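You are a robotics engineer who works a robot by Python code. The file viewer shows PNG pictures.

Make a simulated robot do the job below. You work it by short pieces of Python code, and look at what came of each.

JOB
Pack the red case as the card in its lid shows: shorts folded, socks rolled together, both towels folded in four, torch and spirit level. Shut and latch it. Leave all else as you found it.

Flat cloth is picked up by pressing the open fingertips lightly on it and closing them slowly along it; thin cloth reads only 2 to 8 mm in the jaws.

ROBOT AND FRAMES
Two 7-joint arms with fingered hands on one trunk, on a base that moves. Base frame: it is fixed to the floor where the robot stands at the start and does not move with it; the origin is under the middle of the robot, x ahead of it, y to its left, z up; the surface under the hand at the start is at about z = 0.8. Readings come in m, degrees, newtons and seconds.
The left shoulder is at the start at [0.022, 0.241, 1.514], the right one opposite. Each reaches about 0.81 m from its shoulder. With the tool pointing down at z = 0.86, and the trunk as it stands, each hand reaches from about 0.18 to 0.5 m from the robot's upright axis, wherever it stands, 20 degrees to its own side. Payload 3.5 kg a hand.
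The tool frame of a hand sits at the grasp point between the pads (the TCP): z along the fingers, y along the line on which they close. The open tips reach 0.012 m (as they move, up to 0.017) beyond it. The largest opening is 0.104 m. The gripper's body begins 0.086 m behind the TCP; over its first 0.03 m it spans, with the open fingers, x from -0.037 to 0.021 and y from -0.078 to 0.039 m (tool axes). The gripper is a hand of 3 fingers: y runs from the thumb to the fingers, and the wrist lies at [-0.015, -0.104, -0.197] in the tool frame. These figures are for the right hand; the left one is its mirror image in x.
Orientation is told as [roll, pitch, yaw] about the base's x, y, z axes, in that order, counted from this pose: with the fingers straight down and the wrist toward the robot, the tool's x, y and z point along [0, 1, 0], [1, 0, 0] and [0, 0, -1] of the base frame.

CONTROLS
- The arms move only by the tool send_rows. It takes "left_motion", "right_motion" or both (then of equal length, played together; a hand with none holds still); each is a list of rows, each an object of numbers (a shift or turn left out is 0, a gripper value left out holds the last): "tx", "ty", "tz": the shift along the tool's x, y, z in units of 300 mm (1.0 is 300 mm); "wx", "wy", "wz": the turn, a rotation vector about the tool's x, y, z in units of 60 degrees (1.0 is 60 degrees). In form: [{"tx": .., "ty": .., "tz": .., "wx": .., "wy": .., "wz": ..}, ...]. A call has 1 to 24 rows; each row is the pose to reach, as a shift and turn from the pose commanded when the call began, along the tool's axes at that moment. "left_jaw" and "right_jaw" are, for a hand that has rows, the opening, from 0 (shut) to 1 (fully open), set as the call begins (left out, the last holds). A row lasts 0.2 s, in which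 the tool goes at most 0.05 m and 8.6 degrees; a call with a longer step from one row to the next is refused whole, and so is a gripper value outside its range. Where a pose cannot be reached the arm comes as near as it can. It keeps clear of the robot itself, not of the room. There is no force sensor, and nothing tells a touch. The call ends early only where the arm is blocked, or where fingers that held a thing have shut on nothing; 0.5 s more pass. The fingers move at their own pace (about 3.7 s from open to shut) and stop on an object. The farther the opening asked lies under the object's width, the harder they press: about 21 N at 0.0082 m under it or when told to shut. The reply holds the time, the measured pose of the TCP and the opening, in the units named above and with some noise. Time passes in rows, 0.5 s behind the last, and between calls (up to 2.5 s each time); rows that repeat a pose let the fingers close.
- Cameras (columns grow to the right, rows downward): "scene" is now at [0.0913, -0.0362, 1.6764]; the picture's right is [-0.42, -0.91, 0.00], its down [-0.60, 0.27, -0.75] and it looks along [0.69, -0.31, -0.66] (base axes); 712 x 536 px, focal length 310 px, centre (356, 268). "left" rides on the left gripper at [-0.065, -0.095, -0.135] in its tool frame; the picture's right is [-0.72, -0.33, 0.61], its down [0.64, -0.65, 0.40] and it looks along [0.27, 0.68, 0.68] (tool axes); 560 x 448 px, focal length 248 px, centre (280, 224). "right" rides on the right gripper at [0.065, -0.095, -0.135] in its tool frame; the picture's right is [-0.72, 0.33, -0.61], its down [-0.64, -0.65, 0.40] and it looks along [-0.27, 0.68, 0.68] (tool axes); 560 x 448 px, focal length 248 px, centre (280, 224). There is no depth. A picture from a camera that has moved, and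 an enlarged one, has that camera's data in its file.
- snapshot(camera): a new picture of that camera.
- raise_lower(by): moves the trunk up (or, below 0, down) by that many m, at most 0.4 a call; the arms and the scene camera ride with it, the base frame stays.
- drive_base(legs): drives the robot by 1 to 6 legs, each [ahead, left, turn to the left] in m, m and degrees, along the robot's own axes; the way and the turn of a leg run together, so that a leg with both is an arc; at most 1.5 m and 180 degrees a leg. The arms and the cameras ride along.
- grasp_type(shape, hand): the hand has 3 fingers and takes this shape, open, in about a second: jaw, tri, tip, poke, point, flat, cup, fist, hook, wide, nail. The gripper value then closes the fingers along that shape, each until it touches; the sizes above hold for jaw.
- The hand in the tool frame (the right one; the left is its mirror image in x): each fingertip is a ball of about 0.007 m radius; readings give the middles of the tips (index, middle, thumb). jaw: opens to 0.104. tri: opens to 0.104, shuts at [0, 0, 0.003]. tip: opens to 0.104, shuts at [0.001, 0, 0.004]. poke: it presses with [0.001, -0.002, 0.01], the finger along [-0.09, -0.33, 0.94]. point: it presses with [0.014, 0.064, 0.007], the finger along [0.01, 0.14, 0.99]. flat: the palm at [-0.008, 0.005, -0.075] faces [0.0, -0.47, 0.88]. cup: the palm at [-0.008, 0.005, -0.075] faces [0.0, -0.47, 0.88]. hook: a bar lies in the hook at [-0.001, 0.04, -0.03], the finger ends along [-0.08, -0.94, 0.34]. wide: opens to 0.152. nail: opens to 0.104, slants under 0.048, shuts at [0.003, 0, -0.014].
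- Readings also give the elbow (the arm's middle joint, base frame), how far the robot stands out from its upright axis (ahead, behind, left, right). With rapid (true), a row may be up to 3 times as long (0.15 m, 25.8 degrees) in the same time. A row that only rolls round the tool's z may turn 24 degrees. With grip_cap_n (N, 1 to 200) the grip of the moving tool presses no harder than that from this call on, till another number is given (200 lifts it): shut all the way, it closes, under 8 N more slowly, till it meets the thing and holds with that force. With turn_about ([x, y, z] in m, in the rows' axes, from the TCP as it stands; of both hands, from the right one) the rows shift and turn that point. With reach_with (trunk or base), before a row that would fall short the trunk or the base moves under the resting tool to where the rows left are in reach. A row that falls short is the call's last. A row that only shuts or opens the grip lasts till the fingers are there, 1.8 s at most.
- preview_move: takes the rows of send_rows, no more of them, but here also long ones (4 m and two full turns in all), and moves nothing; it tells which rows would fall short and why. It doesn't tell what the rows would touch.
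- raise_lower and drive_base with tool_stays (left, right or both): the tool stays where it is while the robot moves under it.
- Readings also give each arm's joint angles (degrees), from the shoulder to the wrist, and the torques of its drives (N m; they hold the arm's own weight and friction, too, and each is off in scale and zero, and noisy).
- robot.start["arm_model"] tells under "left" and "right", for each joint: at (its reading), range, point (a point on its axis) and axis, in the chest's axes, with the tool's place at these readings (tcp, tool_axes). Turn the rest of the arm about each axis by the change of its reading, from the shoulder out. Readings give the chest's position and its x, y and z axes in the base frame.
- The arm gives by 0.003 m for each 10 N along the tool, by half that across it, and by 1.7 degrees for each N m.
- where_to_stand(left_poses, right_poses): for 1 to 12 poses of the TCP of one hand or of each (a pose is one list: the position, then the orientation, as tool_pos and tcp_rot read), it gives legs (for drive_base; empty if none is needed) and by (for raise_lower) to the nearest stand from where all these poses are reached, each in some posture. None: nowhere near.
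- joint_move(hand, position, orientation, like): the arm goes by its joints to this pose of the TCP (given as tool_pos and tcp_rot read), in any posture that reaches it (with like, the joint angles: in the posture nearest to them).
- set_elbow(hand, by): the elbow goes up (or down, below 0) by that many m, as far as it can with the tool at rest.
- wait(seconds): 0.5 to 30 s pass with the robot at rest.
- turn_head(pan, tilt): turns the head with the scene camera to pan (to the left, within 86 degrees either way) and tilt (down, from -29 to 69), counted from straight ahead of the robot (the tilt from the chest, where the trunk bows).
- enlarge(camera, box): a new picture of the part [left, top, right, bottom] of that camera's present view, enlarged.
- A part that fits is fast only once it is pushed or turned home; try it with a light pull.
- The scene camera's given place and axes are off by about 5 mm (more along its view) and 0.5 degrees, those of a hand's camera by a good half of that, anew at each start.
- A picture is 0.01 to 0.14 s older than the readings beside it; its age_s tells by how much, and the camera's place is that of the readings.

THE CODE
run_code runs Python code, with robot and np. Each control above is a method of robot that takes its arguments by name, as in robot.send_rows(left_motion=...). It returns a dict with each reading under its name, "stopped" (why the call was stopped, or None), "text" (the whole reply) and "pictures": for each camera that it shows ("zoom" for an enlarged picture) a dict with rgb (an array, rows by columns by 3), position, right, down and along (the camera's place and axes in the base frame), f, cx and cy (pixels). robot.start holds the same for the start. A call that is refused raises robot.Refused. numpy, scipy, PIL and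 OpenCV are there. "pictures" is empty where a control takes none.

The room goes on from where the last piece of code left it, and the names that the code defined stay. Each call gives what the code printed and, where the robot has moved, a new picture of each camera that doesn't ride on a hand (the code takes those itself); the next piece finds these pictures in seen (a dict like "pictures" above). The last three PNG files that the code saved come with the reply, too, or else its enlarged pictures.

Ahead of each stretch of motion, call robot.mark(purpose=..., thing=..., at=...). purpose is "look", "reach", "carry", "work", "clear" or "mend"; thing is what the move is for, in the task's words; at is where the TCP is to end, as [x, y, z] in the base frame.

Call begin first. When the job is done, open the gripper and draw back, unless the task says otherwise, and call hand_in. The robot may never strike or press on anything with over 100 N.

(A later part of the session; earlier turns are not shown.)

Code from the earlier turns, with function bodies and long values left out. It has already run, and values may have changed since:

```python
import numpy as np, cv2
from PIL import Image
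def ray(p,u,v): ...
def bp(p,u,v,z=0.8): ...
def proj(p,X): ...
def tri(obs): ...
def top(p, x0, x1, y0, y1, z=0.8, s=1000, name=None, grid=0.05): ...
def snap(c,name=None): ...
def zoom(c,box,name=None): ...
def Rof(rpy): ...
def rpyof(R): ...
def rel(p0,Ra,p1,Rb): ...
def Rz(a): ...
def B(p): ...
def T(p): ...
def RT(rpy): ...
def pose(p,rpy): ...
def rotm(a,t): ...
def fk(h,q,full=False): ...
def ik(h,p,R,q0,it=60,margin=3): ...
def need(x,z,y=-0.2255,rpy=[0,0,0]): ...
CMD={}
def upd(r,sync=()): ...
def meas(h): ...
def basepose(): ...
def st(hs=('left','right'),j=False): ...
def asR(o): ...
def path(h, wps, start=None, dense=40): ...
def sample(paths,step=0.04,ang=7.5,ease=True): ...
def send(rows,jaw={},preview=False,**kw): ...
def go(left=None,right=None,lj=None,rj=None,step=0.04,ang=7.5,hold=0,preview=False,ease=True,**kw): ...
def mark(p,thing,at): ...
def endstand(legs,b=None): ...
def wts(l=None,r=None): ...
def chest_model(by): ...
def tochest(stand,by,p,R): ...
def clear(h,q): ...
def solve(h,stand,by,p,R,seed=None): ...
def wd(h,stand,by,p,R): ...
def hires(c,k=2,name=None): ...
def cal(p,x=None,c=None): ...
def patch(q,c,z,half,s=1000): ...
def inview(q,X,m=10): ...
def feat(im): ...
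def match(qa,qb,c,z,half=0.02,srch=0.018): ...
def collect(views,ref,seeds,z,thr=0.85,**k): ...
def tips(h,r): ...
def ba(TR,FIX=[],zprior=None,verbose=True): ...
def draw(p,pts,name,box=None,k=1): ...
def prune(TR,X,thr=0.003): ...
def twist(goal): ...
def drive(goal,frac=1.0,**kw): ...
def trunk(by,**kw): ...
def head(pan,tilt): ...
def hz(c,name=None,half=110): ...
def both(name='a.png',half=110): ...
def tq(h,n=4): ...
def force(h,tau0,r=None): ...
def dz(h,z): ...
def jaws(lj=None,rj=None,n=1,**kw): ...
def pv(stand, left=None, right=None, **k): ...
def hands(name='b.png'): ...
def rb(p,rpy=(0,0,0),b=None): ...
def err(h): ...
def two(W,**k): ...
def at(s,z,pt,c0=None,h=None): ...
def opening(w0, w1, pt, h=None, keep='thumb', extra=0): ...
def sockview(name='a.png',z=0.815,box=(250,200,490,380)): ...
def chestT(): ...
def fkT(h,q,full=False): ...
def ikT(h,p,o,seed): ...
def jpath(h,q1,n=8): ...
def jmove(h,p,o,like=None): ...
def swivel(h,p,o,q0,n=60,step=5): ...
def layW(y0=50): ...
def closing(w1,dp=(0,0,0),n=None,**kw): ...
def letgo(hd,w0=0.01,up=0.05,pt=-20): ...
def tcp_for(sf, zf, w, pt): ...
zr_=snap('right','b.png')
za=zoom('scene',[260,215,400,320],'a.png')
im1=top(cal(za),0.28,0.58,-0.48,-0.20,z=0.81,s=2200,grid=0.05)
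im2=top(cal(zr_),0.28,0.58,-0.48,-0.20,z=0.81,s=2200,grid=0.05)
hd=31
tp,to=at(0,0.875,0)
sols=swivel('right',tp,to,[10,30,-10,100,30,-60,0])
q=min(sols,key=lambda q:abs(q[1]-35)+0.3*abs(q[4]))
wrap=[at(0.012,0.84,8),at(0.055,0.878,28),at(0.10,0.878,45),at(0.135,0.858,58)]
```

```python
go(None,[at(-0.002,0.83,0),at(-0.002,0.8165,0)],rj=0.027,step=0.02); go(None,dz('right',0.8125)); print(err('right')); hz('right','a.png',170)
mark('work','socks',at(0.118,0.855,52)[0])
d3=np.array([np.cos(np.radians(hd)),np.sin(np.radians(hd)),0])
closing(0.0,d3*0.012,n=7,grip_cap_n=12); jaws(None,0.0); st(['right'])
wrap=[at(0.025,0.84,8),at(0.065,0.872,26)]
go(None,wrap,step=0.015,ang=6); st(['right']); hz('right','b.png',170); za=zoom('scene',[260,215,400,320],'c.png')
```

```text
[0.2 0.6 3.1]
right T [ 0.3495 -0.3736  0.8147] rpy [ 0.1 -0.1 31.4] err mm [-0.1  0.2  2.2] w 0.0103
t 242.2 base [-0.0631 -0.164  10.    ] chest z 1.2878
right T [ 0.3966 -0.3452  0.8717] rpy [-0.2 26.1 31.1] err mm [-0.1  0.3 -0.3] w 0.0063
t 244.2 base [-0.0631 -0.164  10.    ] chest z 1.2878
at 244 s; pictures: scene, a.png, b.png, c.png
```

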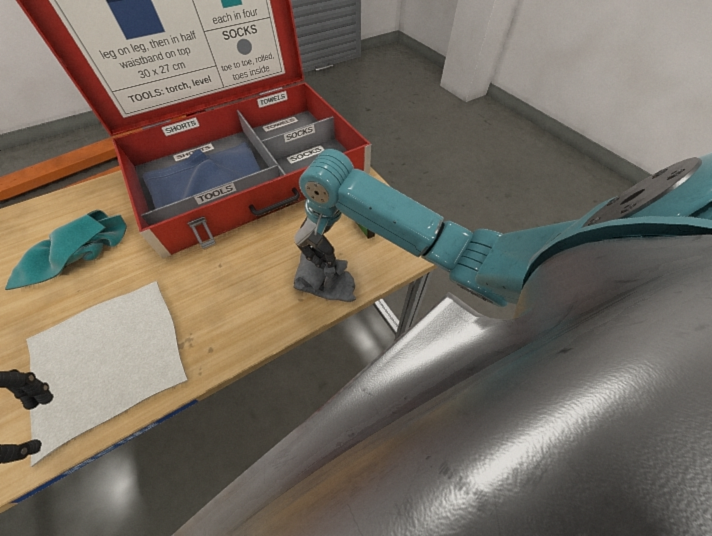

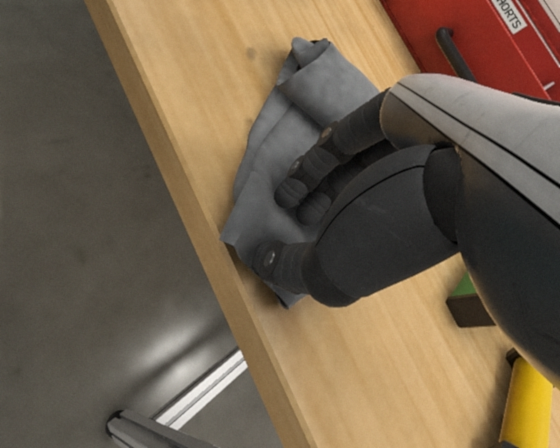

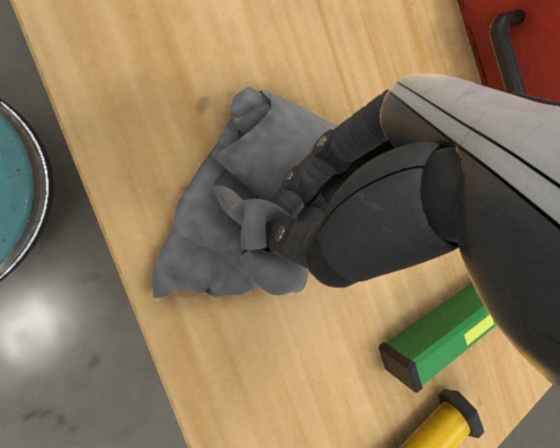

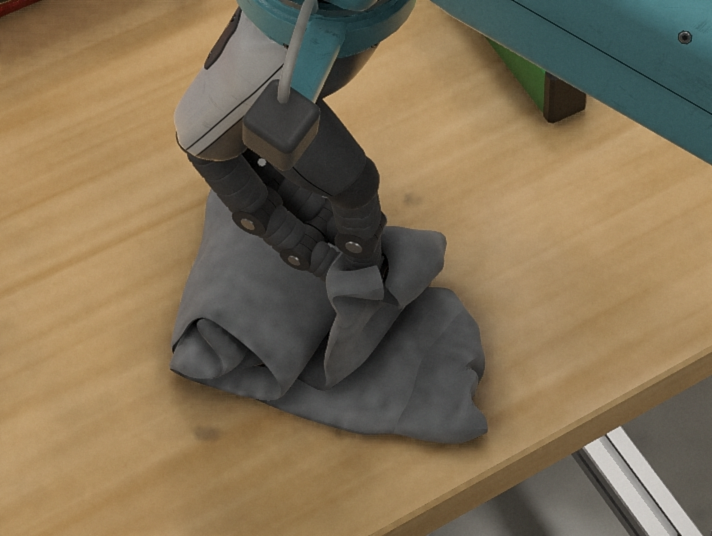

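```python
wrap=[at(0.10,0.872,42),at(0.122,0.858,53)]
t=go(None,wrap,preview=True); print(t)
go(None,wrap,step=0.015,ang=6); st(['right']); hz('right','b.png',170); za=zoom('scene',[260,215,400,320],'c.png')
```

```text
every row is in reach
right T [ 0.4457 -0.3155  0.8587] rpy [ 0.  53.  31.2] err mm [0.1 0.6 0.7] w 0.0063
t 245.9 base [-0.0631 -0.164  10.    ] chest z 1.2878
at 246 s; pictures: scene, b.png, c.png
```

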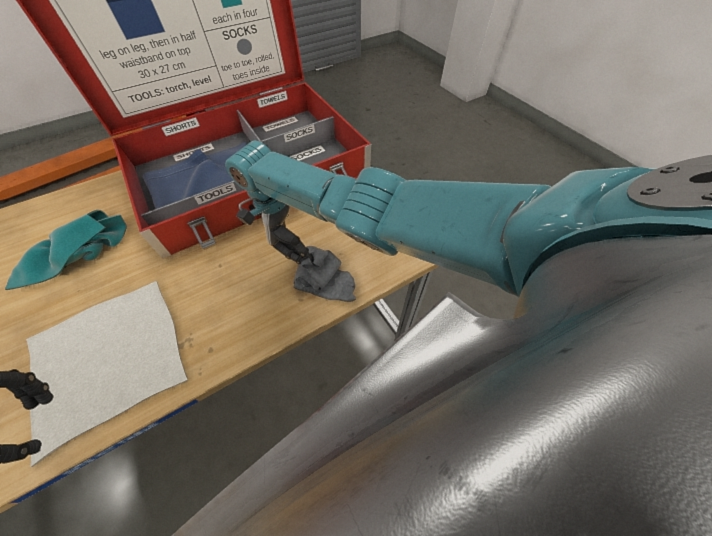

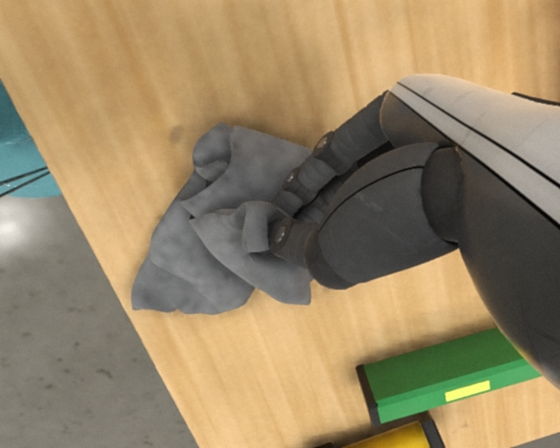

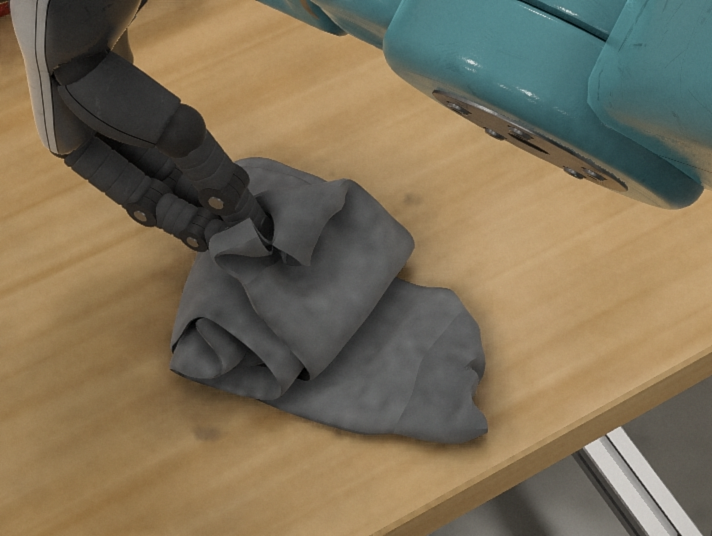

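```python
W=[at(0.132,0.856,50)]
t=go(None,W,preview=True); print(t)
if t.startswith('every'): go(None,W,step=0.01)
opening(0.004,0.035,0,keep='fingers',extra=1); st(['right'])
p=CMD['right'][0]
W=[(p+d3*0.025+[0,0,0.006],[0,40,hd]),(p+d3*0.02+[0,0,0.05],[0,20,hd]),at(0.04,0.91,0)]
t=go(None,W,preview=True); print(t)
go(None,W,step=0.025); st(['right'],j=True)
zr_=snap('right','b.png'); zr_['cam']='right'; za=zoom('scene',[260,215,400,320],'a.png'); za['cam']='scene'
im1=top(cal(za),0.28,0.58,-0.48,-0.20,z=0.808,s=2200,grid=0.05);im2=top(cal(zr_),0.28,0.58,-0.48,-0.20,z=0.808,s=2200,grid=0.05); Image.fromarray(np.hstack([im1,im2])).save('c.png')
```

```text
every row is in reach
right T [ 0.4458 -0.3153  0.8688] rpy [-0.5 50.2 30.8] err mm [0.2 0.9 0.9] w 0.034
t 248.7 base [-0.0631 -0.164  10.    ] chest z 1.2878
every row is in reach
right T [ 0.3757 -0.3575  0.9109] rpy [-0.3 -0.1 31.2] err mm [0.4 0.9 0.9] w 0.034
   q [-1.6, 34.2, -4.9, 124.4, 34.0, -73.1, 2.3] tq [5.9, 6.89, 4.47, 5.79, 0.15, 0.45, -0.02] elbow [ 0.0599 -0.5588  1.034 ]
t 251.0 base [-0.0631 -0.164  10.    ] chest z 1.2878
at 251 s; pictures: scene, b.png, a.png, c.png
```

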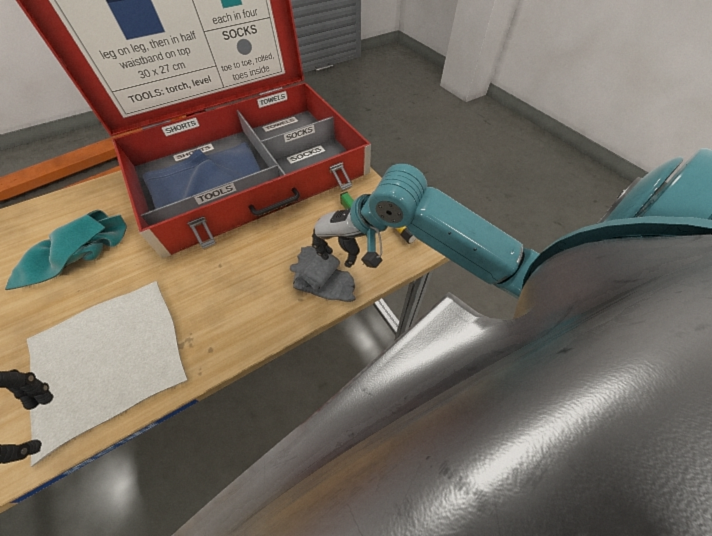

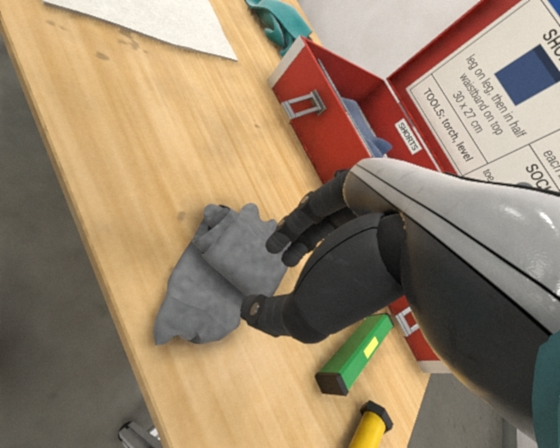

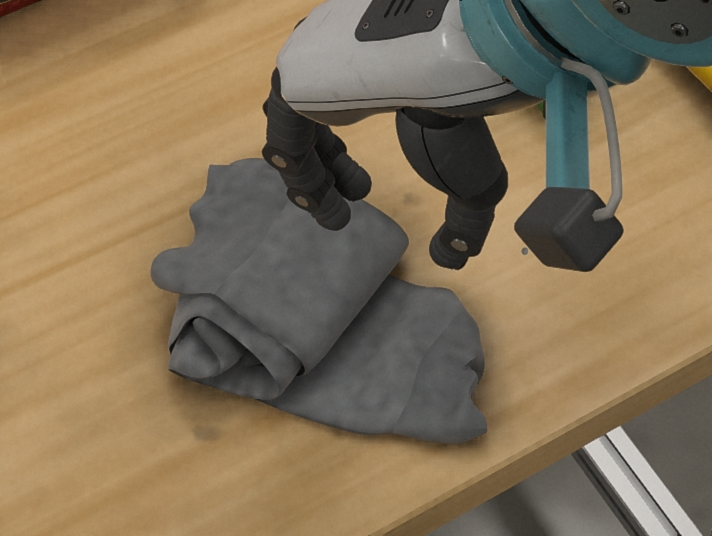

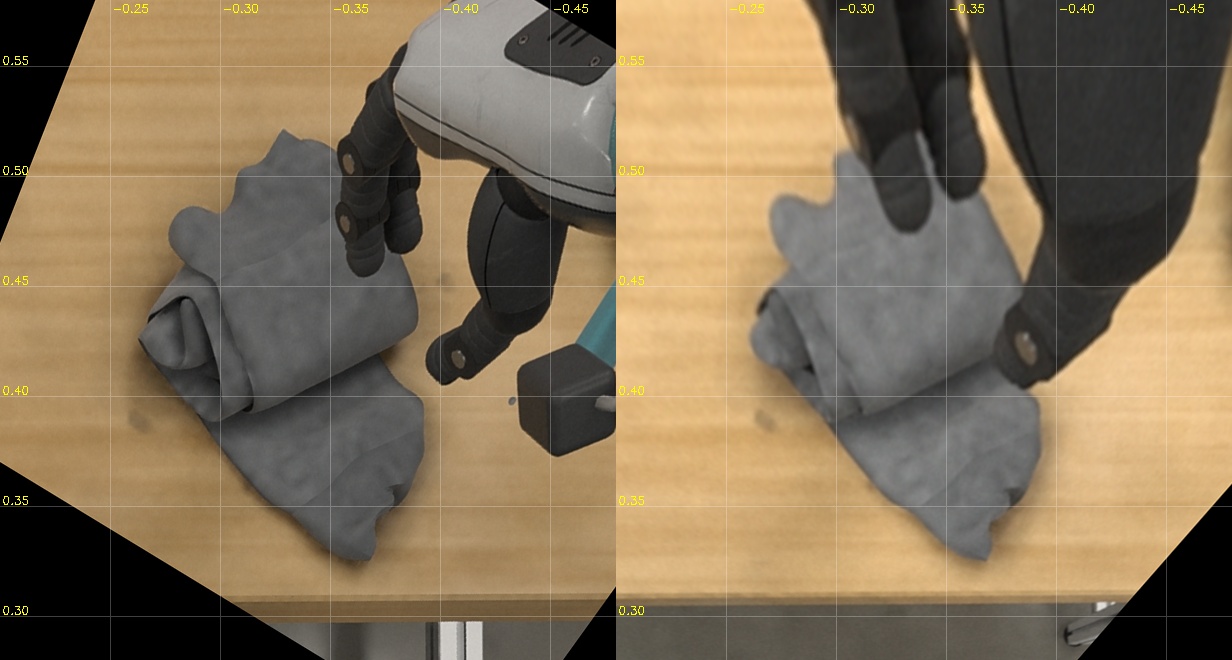

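```python
hd=32; c=np.array([0.362,-0.366]); d3=np.array([np.cos(np.radians(hd)),np.sin(np.radians(hd)),0])
go(None,[at(0,0.85,0),at(0,0.8165,0)],rj=0.026,step=0.02); go(None,dz('right',0.8118)); print(err('right')); hz('right','a.png',170)
mark('work','socks',at(0.075,0.86,52)[0])
closing(0.0,d3*0.012,n=7,grip_cap_n=12); jaws(None,0.0); st(['right'])
wrap=[at(0.018,0.838,10),at(0.045,0.862,32),at(0.075,0.864,53)]
t=go(None,wrap,preview=True); print(t)
go(None,wrap,step=0.015,ang=6); st(['right']); hz('right','b.png',170); za=zoom('scene',[260,215,400,320],'c.png')
```

```text
[0.8 1.1 2.1]
right T [ 0.3729 -0.3583  0.8143] rpy [-0.2  0.  32.3] err mm [0.7 1.4 2.5] w 0.0
t 255.5 base [-0.0631 -0.164  10.    ] chest z 1.288
every row is in reach
right T [ 0.425  -0.3262  0.8645] rpy [-0.3 52.9 32. ] err mm [-0.6  0.1  0.5] w 0.0
t 258.7 base [-0.0631 -0.164  10.    ] chest z 1.2879
at 259 s; pictures: scene, a.png, b.png, c.png
```

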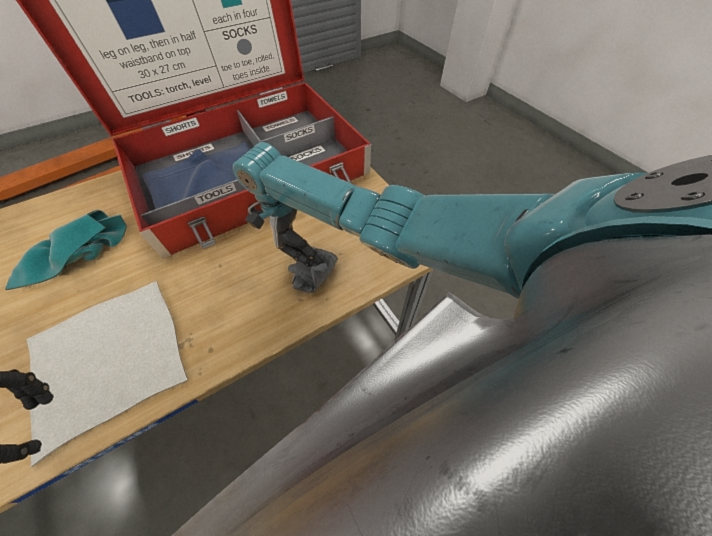

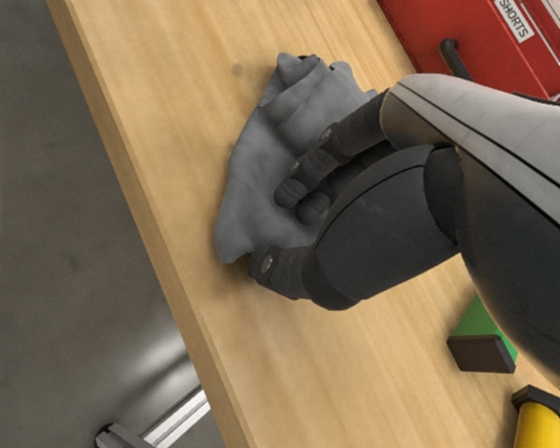

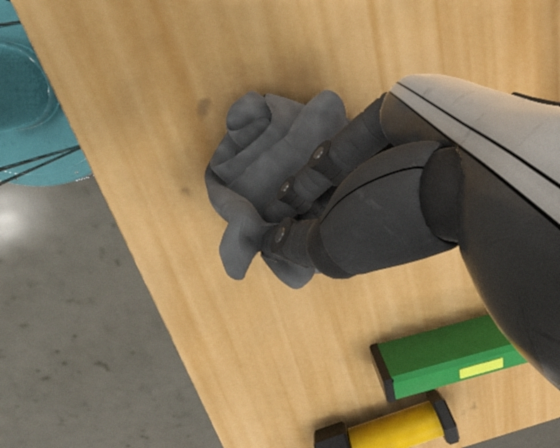

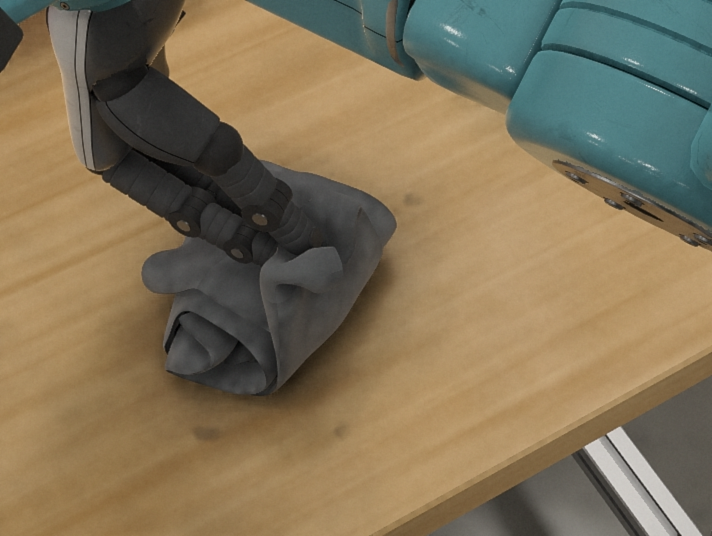

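```python
W=[at(0.088,0.858,60)]
t=go(None,W,preview=True); print(t)
if t.startswith('every'): go(None,W,step=0.01)
opening(0.004,0.035,0,keep='fingers',extra=1); st(['right']); za=zoom('scene',[260,215,400,320],'b.png')
p=CMD['right'][0]
W=[(p+d3*0.025+[0,0,0.002],[0,48,hd]),(p+d3*0.025+[0,0,0.05],[0,20,hd]),at(0.07,0.92,-15)]
t=go(None,W,preview=True); print(t)
go(None,W,step=0.025); st(['right'],j=True)
zr_=snap('right'); zr_['cam']='right'; za=zoom('scene',[260,215,400,320],'a.png'); za['cam']='scene'
im1=top(cal(za),0.32,0.58,-0.45,-0.20,z=0.82,s=2400,grid=0.05);im2=top(cal(zr_),0.32,0.58,-0.45,-0.20,z=0.82,s=2400,grid=0.05); Image.fromarray(np.hstack([im1,im2])).save('c.png')
```

```text
every row is in reach
right T [ 0.4294 -0.3236  0.8717] rpy [-0.3 59.9 31.9] err mm [-0.7 -0.1  0.3] w 0.0349
t 261.8 base [-0.0631 -0.164  10.    ] chest z 1.288
every row is in reach
right T [ 0.4209 -0.329   0.9204] rpy [ -0.2 -14.9  32.2] err mm [-0.4 -0.1  0.4] w 0.0349
   q [-1.7, 30.8, -5.2, 119.7, 33.7, -55.4, -2.9] tq [6.18, 5.23, 4.02, 5.92, 0.17, 0.62, -0.01] elbow [ 0.0557 -0.5446  1.025 ]
t 264.9 base [-0.0631 -0.164  10.    ] chest z 1.2881
at 265 s; pictures: scene, b.png, a.png, c.png
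```

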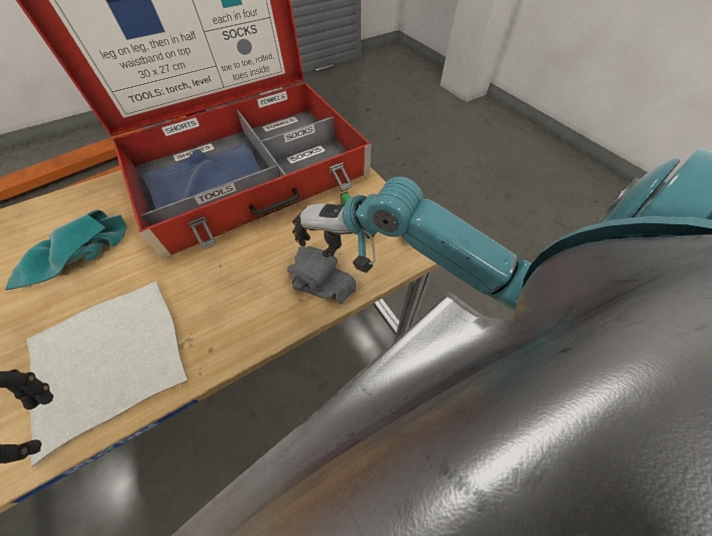

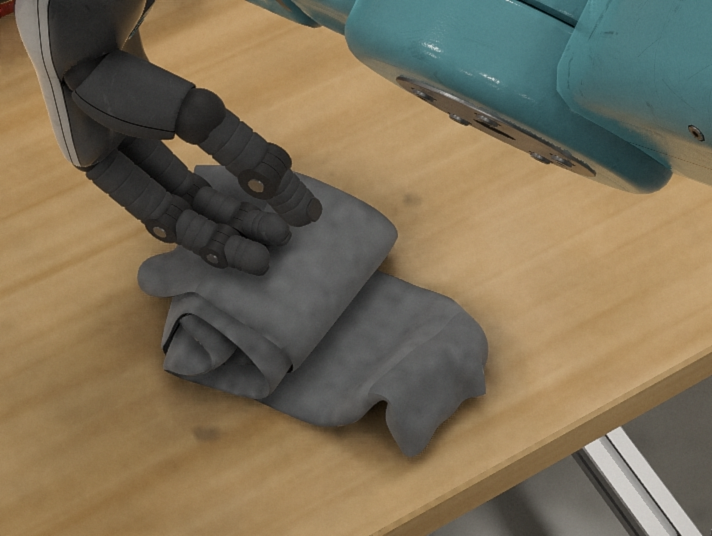

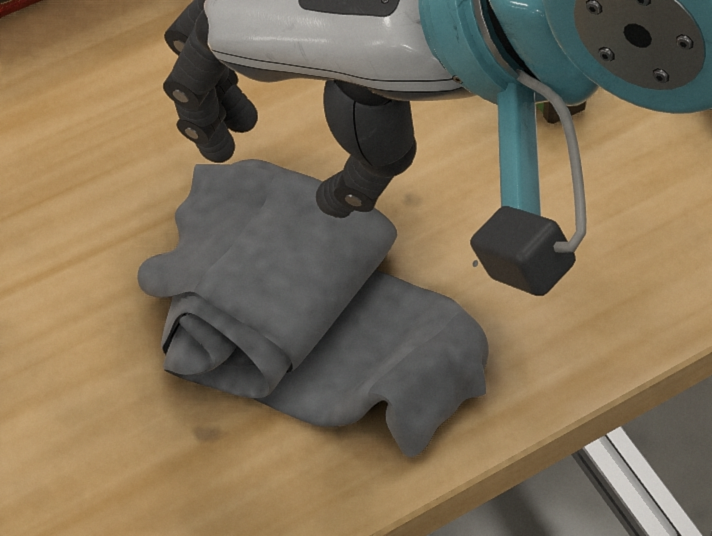

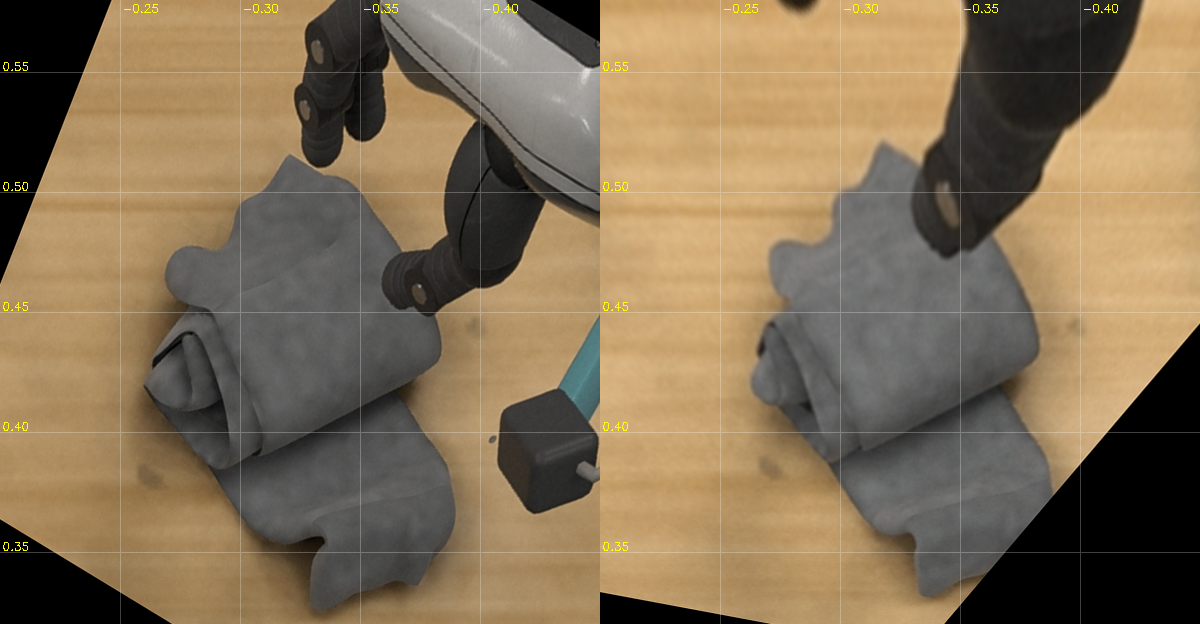

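```python
def stroke(c_,hd_,adv=0.03,pt0=14,pt1=-64,w0=0.076,half=0.045):
    global c,hd
    c=np.array(c_);hd=hd_
    g0=tcp_for(half,0.8135,w0,pt0); g1=tcp_for(0.014,0.8135,0.014,pt0)
    pre=[(g0[0]+[0,0,0.05],g0[1]),g0]
    turn=[at(-0.3*adv,0.842,-15),at(-0.8*adv,0.85,-50),at(-adv,0.846,pt1)]
    return pre,g0,g1,turn
pre,g0,g1,turn=stroke([0.435,-0.322],31,adv=0.012)
print(go(None,pre+[g1]+turn+[at(-0.05,0.87,-62),at(-0.03,0.92,-20)],preview=True))
mark('work','socks',turn[-1][0])
go(None,pre,rj=0.076,step=0.025); st(['right'],j=True); hz('right','a.png',170)
closing(0.012,g1[0]-g0[0],grip_cap_n=12); st(['right']); za=zoom('scene',[260,215,400,320],'b.png'); hz('right','c.png',170)
```

```text
every row is in reach
right T [ 0.4367 -0.3204  0.83  ] rpy [-0.1 13.7 31.2] err mm [-0.3  0.4  1.7] w 0.0773
   q [20.6, 24.5, -21.0, 92.3, 28.9, -75.8, -0.9] tq [8.66, 4.59, 3.21, 4.57, 0.02, 0.04, -0.01] elbow [ 0.1506 -0.4907  1.027 ]
t 266.7 base [-0.0631 -0.164  10.    ] chest z 1.2882
right T [ 0.4362 -0.3209  0.8231] rpy [-0.1 13.8 31.2] err mm [-0.   0.4  2.3] w 0.0115
t 271.0 base [-0.0631 -0.164  10.    ] chest z 1.2881
at 271 s; pictures: scene, a.png, b.png, c.png
```

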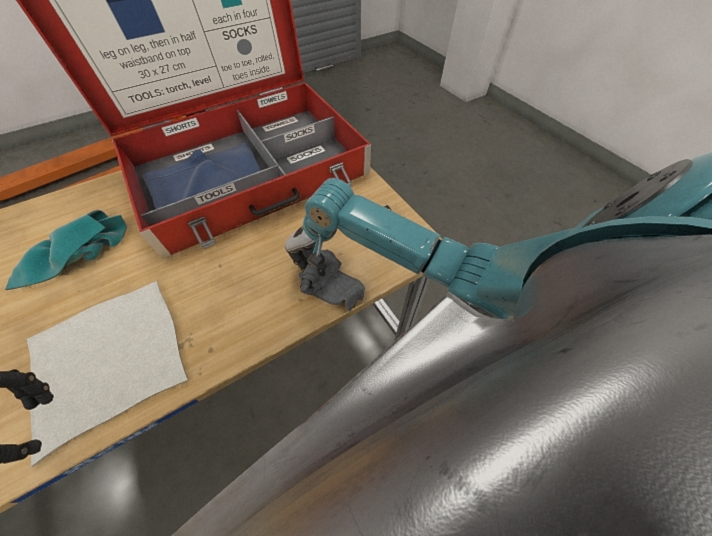

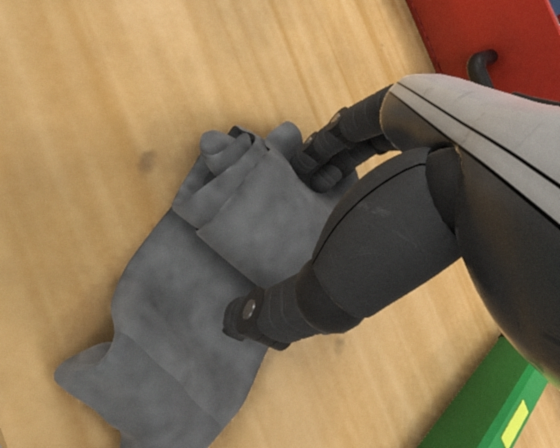

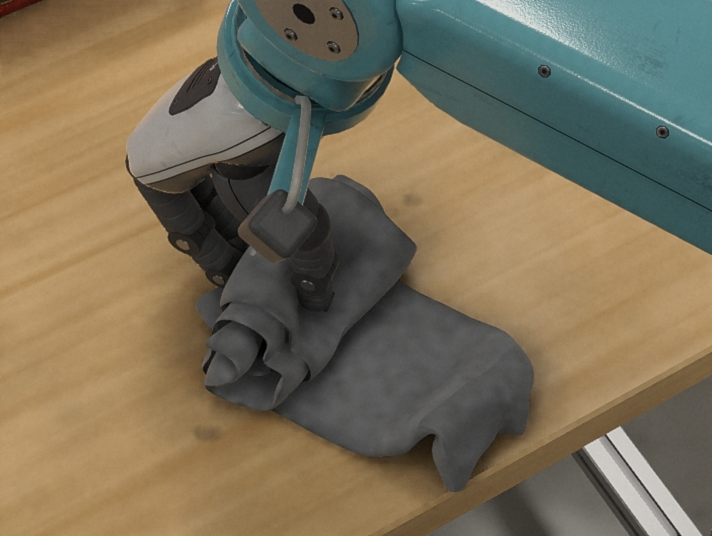

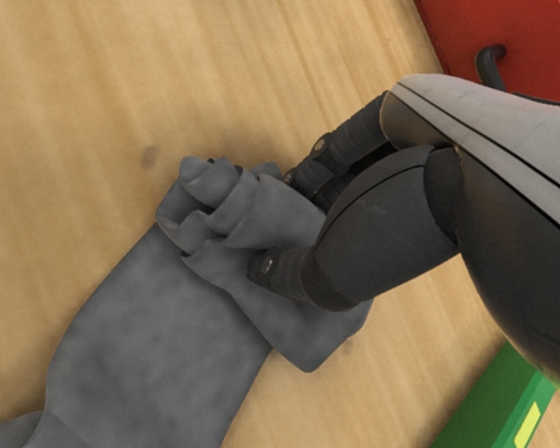

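```python
go(None,turn,step=0.02,ang=7); st(['right'],j=True); za=zoom('scene',[260,215,400,320],'b.png'); hz('right','c.png',170)
```

```text
right T [ 0.4245 -0.3283  0.847 ] rpy [ -0.  -63.8  31. ] err mm [-0.2 -0.1  1. ] w 0.0103
   q [0.3, 36.0, -37.3, 73.8, 35.4, 48.9, -2.1] tq [4.77, 6.29, 3.92, 4.98, 0.17, 0.64, 0.0] elbow [ 0.0609 -0.5539  1.031 ]
t 274.3 base [-0.0631 -0.164  10.    ] chest z 1.2878
at 275 s; pictures: scene, b.png, c.png
```

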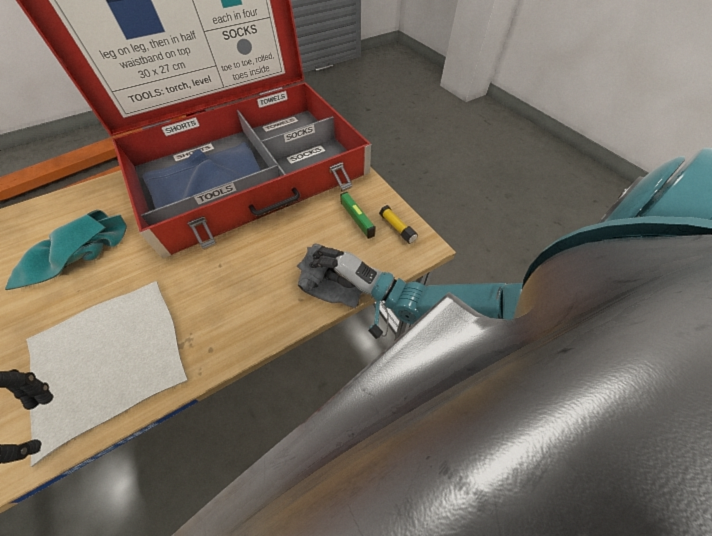

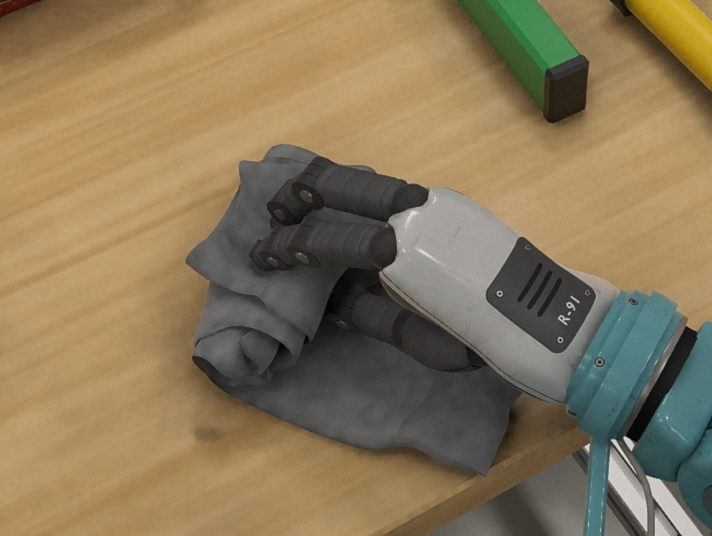

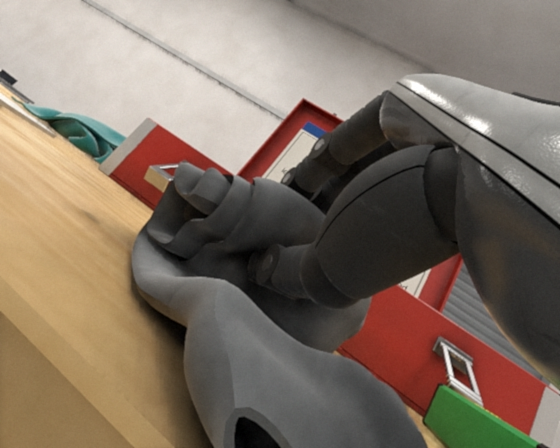

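```python
go(None,[at(-0.028,0.842,-60)],step=0.012)
letgo(31,0.01,up=0.045,pt=-25)
zr_=snap('right','b.png'); zr_['cam']='right'; za=zoom('scene',[260,215,400,320],'a.png'); za['cam']='scene'
im1=top(cal(za),0.28,0.54,-0.45,-0.20,z=0.815,s=2400,grid=0.05);im2=top(cal(zr_),0.28,0.54,-0.45,-0.20,z=0.815,s=2400,grid=0.05); Image.fromarray(np.hstack([im1,im2])).save('c.png')
```

```text
right T [ 0.3899 -0.3495  0.9053] rpy [ -0.1 -25.3  31. ] err mm [ 0.4 -0.2  1. ] w 0.05
   q [-17.6, 26.5, 3.6, 121.4, 41.1, -37.1, -16.8] tq [2.53, 5.88, 2.9, 6.17, 0.28, 0.66, 0.03] elbow [-0.0213 -0.5419  1.026 ]
t 280.7 base [-0.0631 -0.164  10.    ] chest z 1.2877
at 281 s; pictures: scene, b.png, a.png, c.png
```

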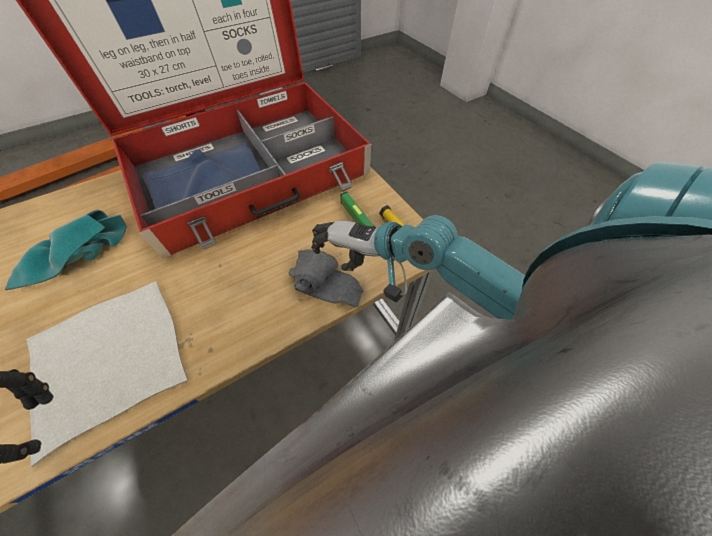

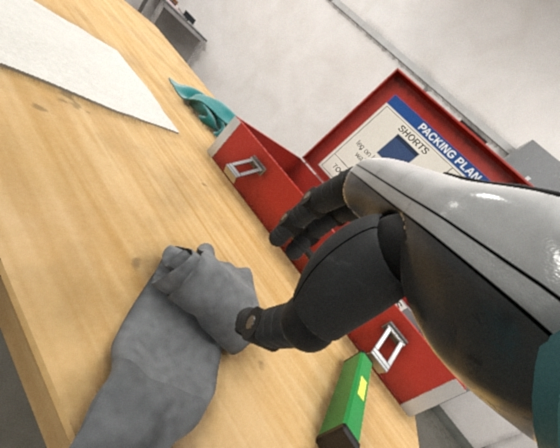

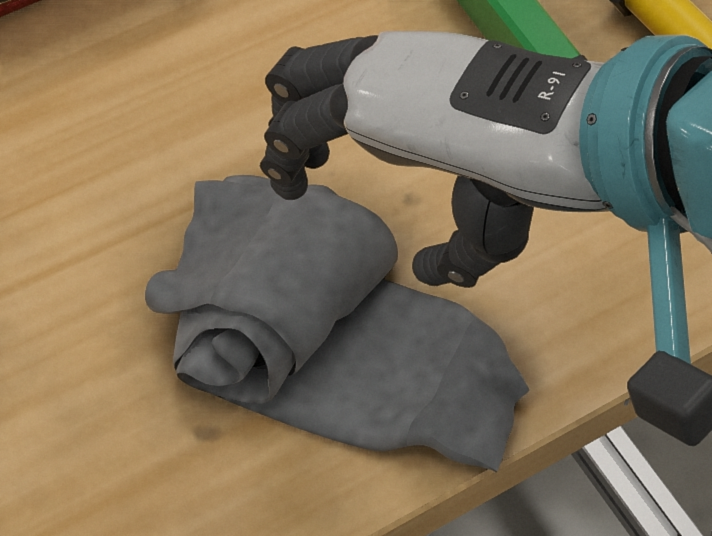

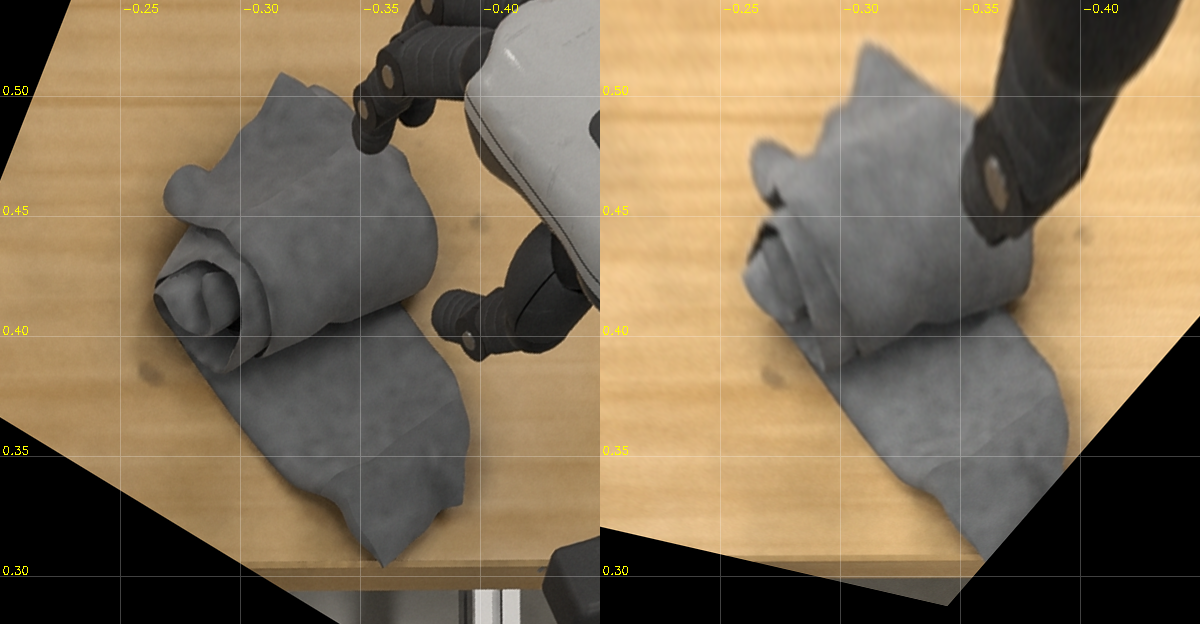

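```python
hd=30; c=np.array([0.334,-0.366]); d3=np.array([np.cos(np.radians(hd)),np.sin(np.radians(hd)),0])
mark('mend','socks',at(0.125,0.865,55)[0])
wrap=[at(0.02,0.838,8),at(0.06,0.872,28),at(0.10,0.874,46),at(0.125,0.866,55)]
print(go(None,[at(0,0.85,0),at(0,0.8165,0)]+wrap,preview=True))
go(None,[at(0,0.86,-3),at(0,0.8165,0)],rj=0.024,step=0.02); go(None,dz('right',0.8118)); print(err('right')); hz('right','a.png',170)
closing(0.0,d3*0.011,n=7,grip_cap_n=12); jaws(None,0.0); st(['right'])
go(None,wrap,step=0.015,ang=6); st(['right']); hz('right','b.png',170); za=zoom('scene',[260,215,400,320],'c.png')
```

```text
every row is in reach
[ 0.3 -0.6  1.9]
right T [ 0.3435 -0.3605  0.8138] rpy [-0.1  0.  30.3] err mm [0. 0. 2.] w 0.0
t 285.6 base [-0.0631 -0.164  10.    ] chest z 1.2877
right T [ 0.442  -0.3032  0.867 ] rpy [-0.5 55.  29.9] err mm [-0.3  0.3  1. ] w 0.0
t 288.5 base [-0.0631 -0.164  10.    ] chest z 1.2879
at 289 s; pictures: scene, a.png, b.png, c.png
```

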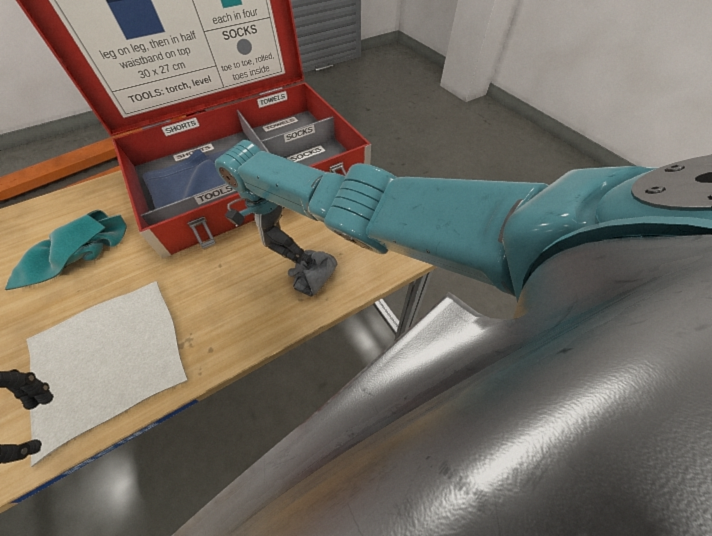

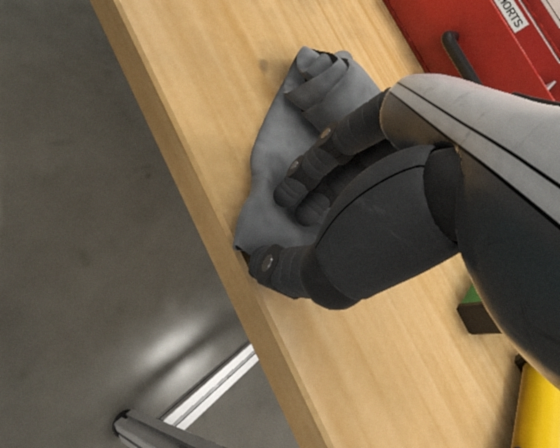

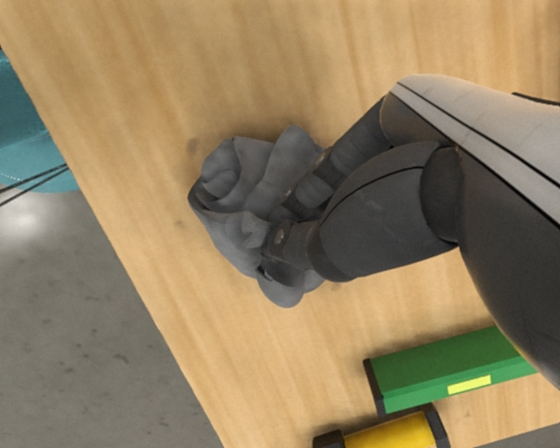

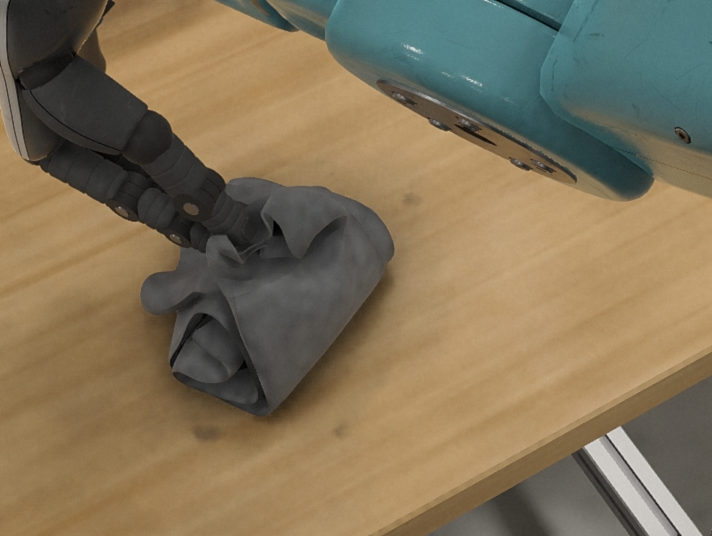

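```python
W=[at(0.143,0.858,55)]
t=go(None,W,preview=True); print(t)
if not t.startswith('every'): W=[at(0.143,0.858,48)]
go(None,W,step=0.01); st(['right']); za=zoom('scene',[260,215,400,320],'a.png')
opening(0.004,0.03,0,keep='fingers',extra=1); st(['right']); za=zoom('scene',[260,215,400,320],'b.png'); hz('right','c.png',170)
```

```text
right hand would fall short: row 1 (row 1: the arm is stretched; short by 0.008 m and 0.0 degrees; the last pose is in reach with the trunk moved by -0.1 m; with reach_with the robot looks for a place from which the rows are in reach)
right T [ 0.4572 -0.2942  0.8589] rpy [-0.4 48.2 30.1] err mm [-0.6  0.3  0.9] w 0.0
t 289.3 base [-0.0631 -0.164  10.    ] chest z 1.2879
right T [ 0.4503 -0.2979  0.8681] rpy [-0.4 48.3 30.1] err mm [0.  0.9 0.4] w 0.03
t 291.6 base [-0.0631 -0.164  10.    ] chest z 1.2879
at 292 s; pictures: scene, a.png, b.png, c.png
```

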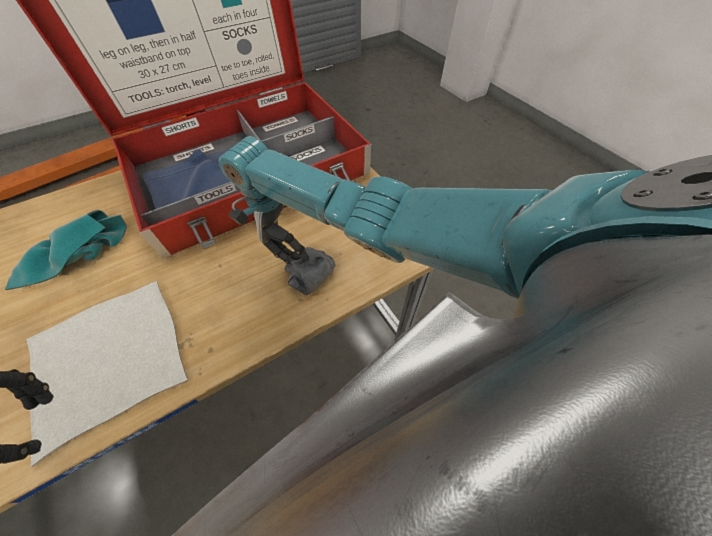

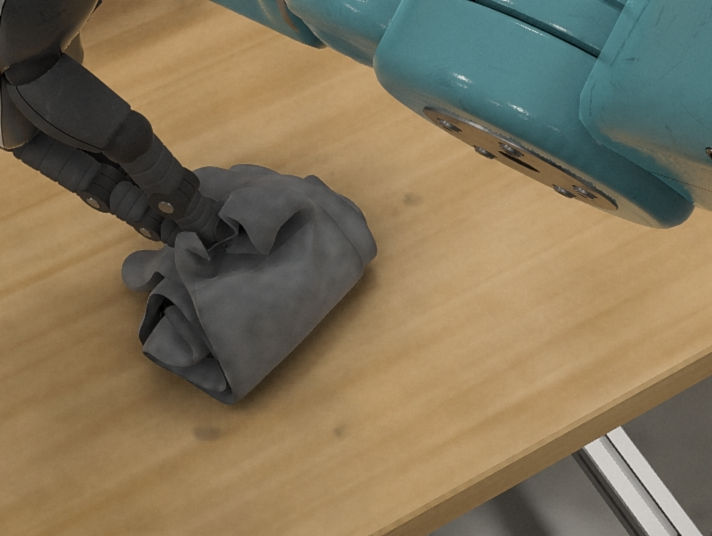

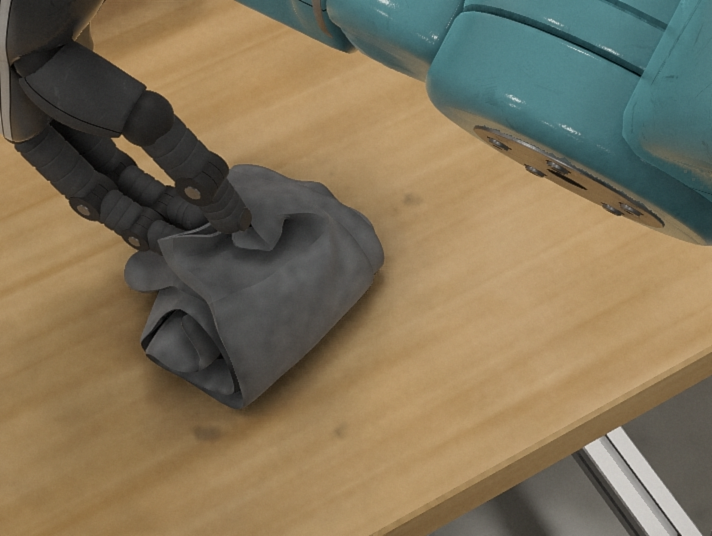

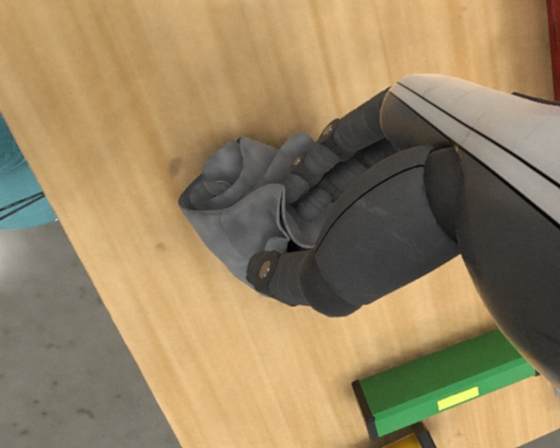

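```python
p=CMD['right'][0]
W=[(p+d3*0.024+[0,0,-0.002],[0,34,hd]),(p+d3*0.03+[0,0,0.045],[0,15,hd]),at(0.11,0.93,-8)]
t=go(None,W,preview=True); print(t)
go(None,W,step=0.02); st(['right'],j=True)
zr_=snap('right','b.png'); zr_['cam']='right'; za=zoom('scene',[260,215,400,320],'a.png'); za['cam']='scene'
im1=top(cal(za),0.32,0.56,-0.43,-0.20,z=0.822,s=2400,grid=0.05);im2=top(cal(zr_),0.32,0.56,-0.43,-0.20,z=0.822,s=2400,grid=0.05); Image.fromarray(np.hstack([im1,im2])).save('c.png')
```

```text
every row is in reach
right T [ 0.4289 -0.3102  0.9311] rpy [ 0.  -8.1 30.1] err mm [-0.4  0.8  1.1] w 0.03
   q [7.9, 29.8, -11.4, 119.2, 28.9, -68.2, 5.2] tq [9.29, 5.21, 3.83, 5.43, 0.16, 0.44, -0.03] elbow [ 0.0976 -0.5298  1.024 ]
t 293.8 base [-0.0631 -0.164  10.    ] chest z 1.2877
at 294 s; pictures: scene, b.png, a.png, c.png
```

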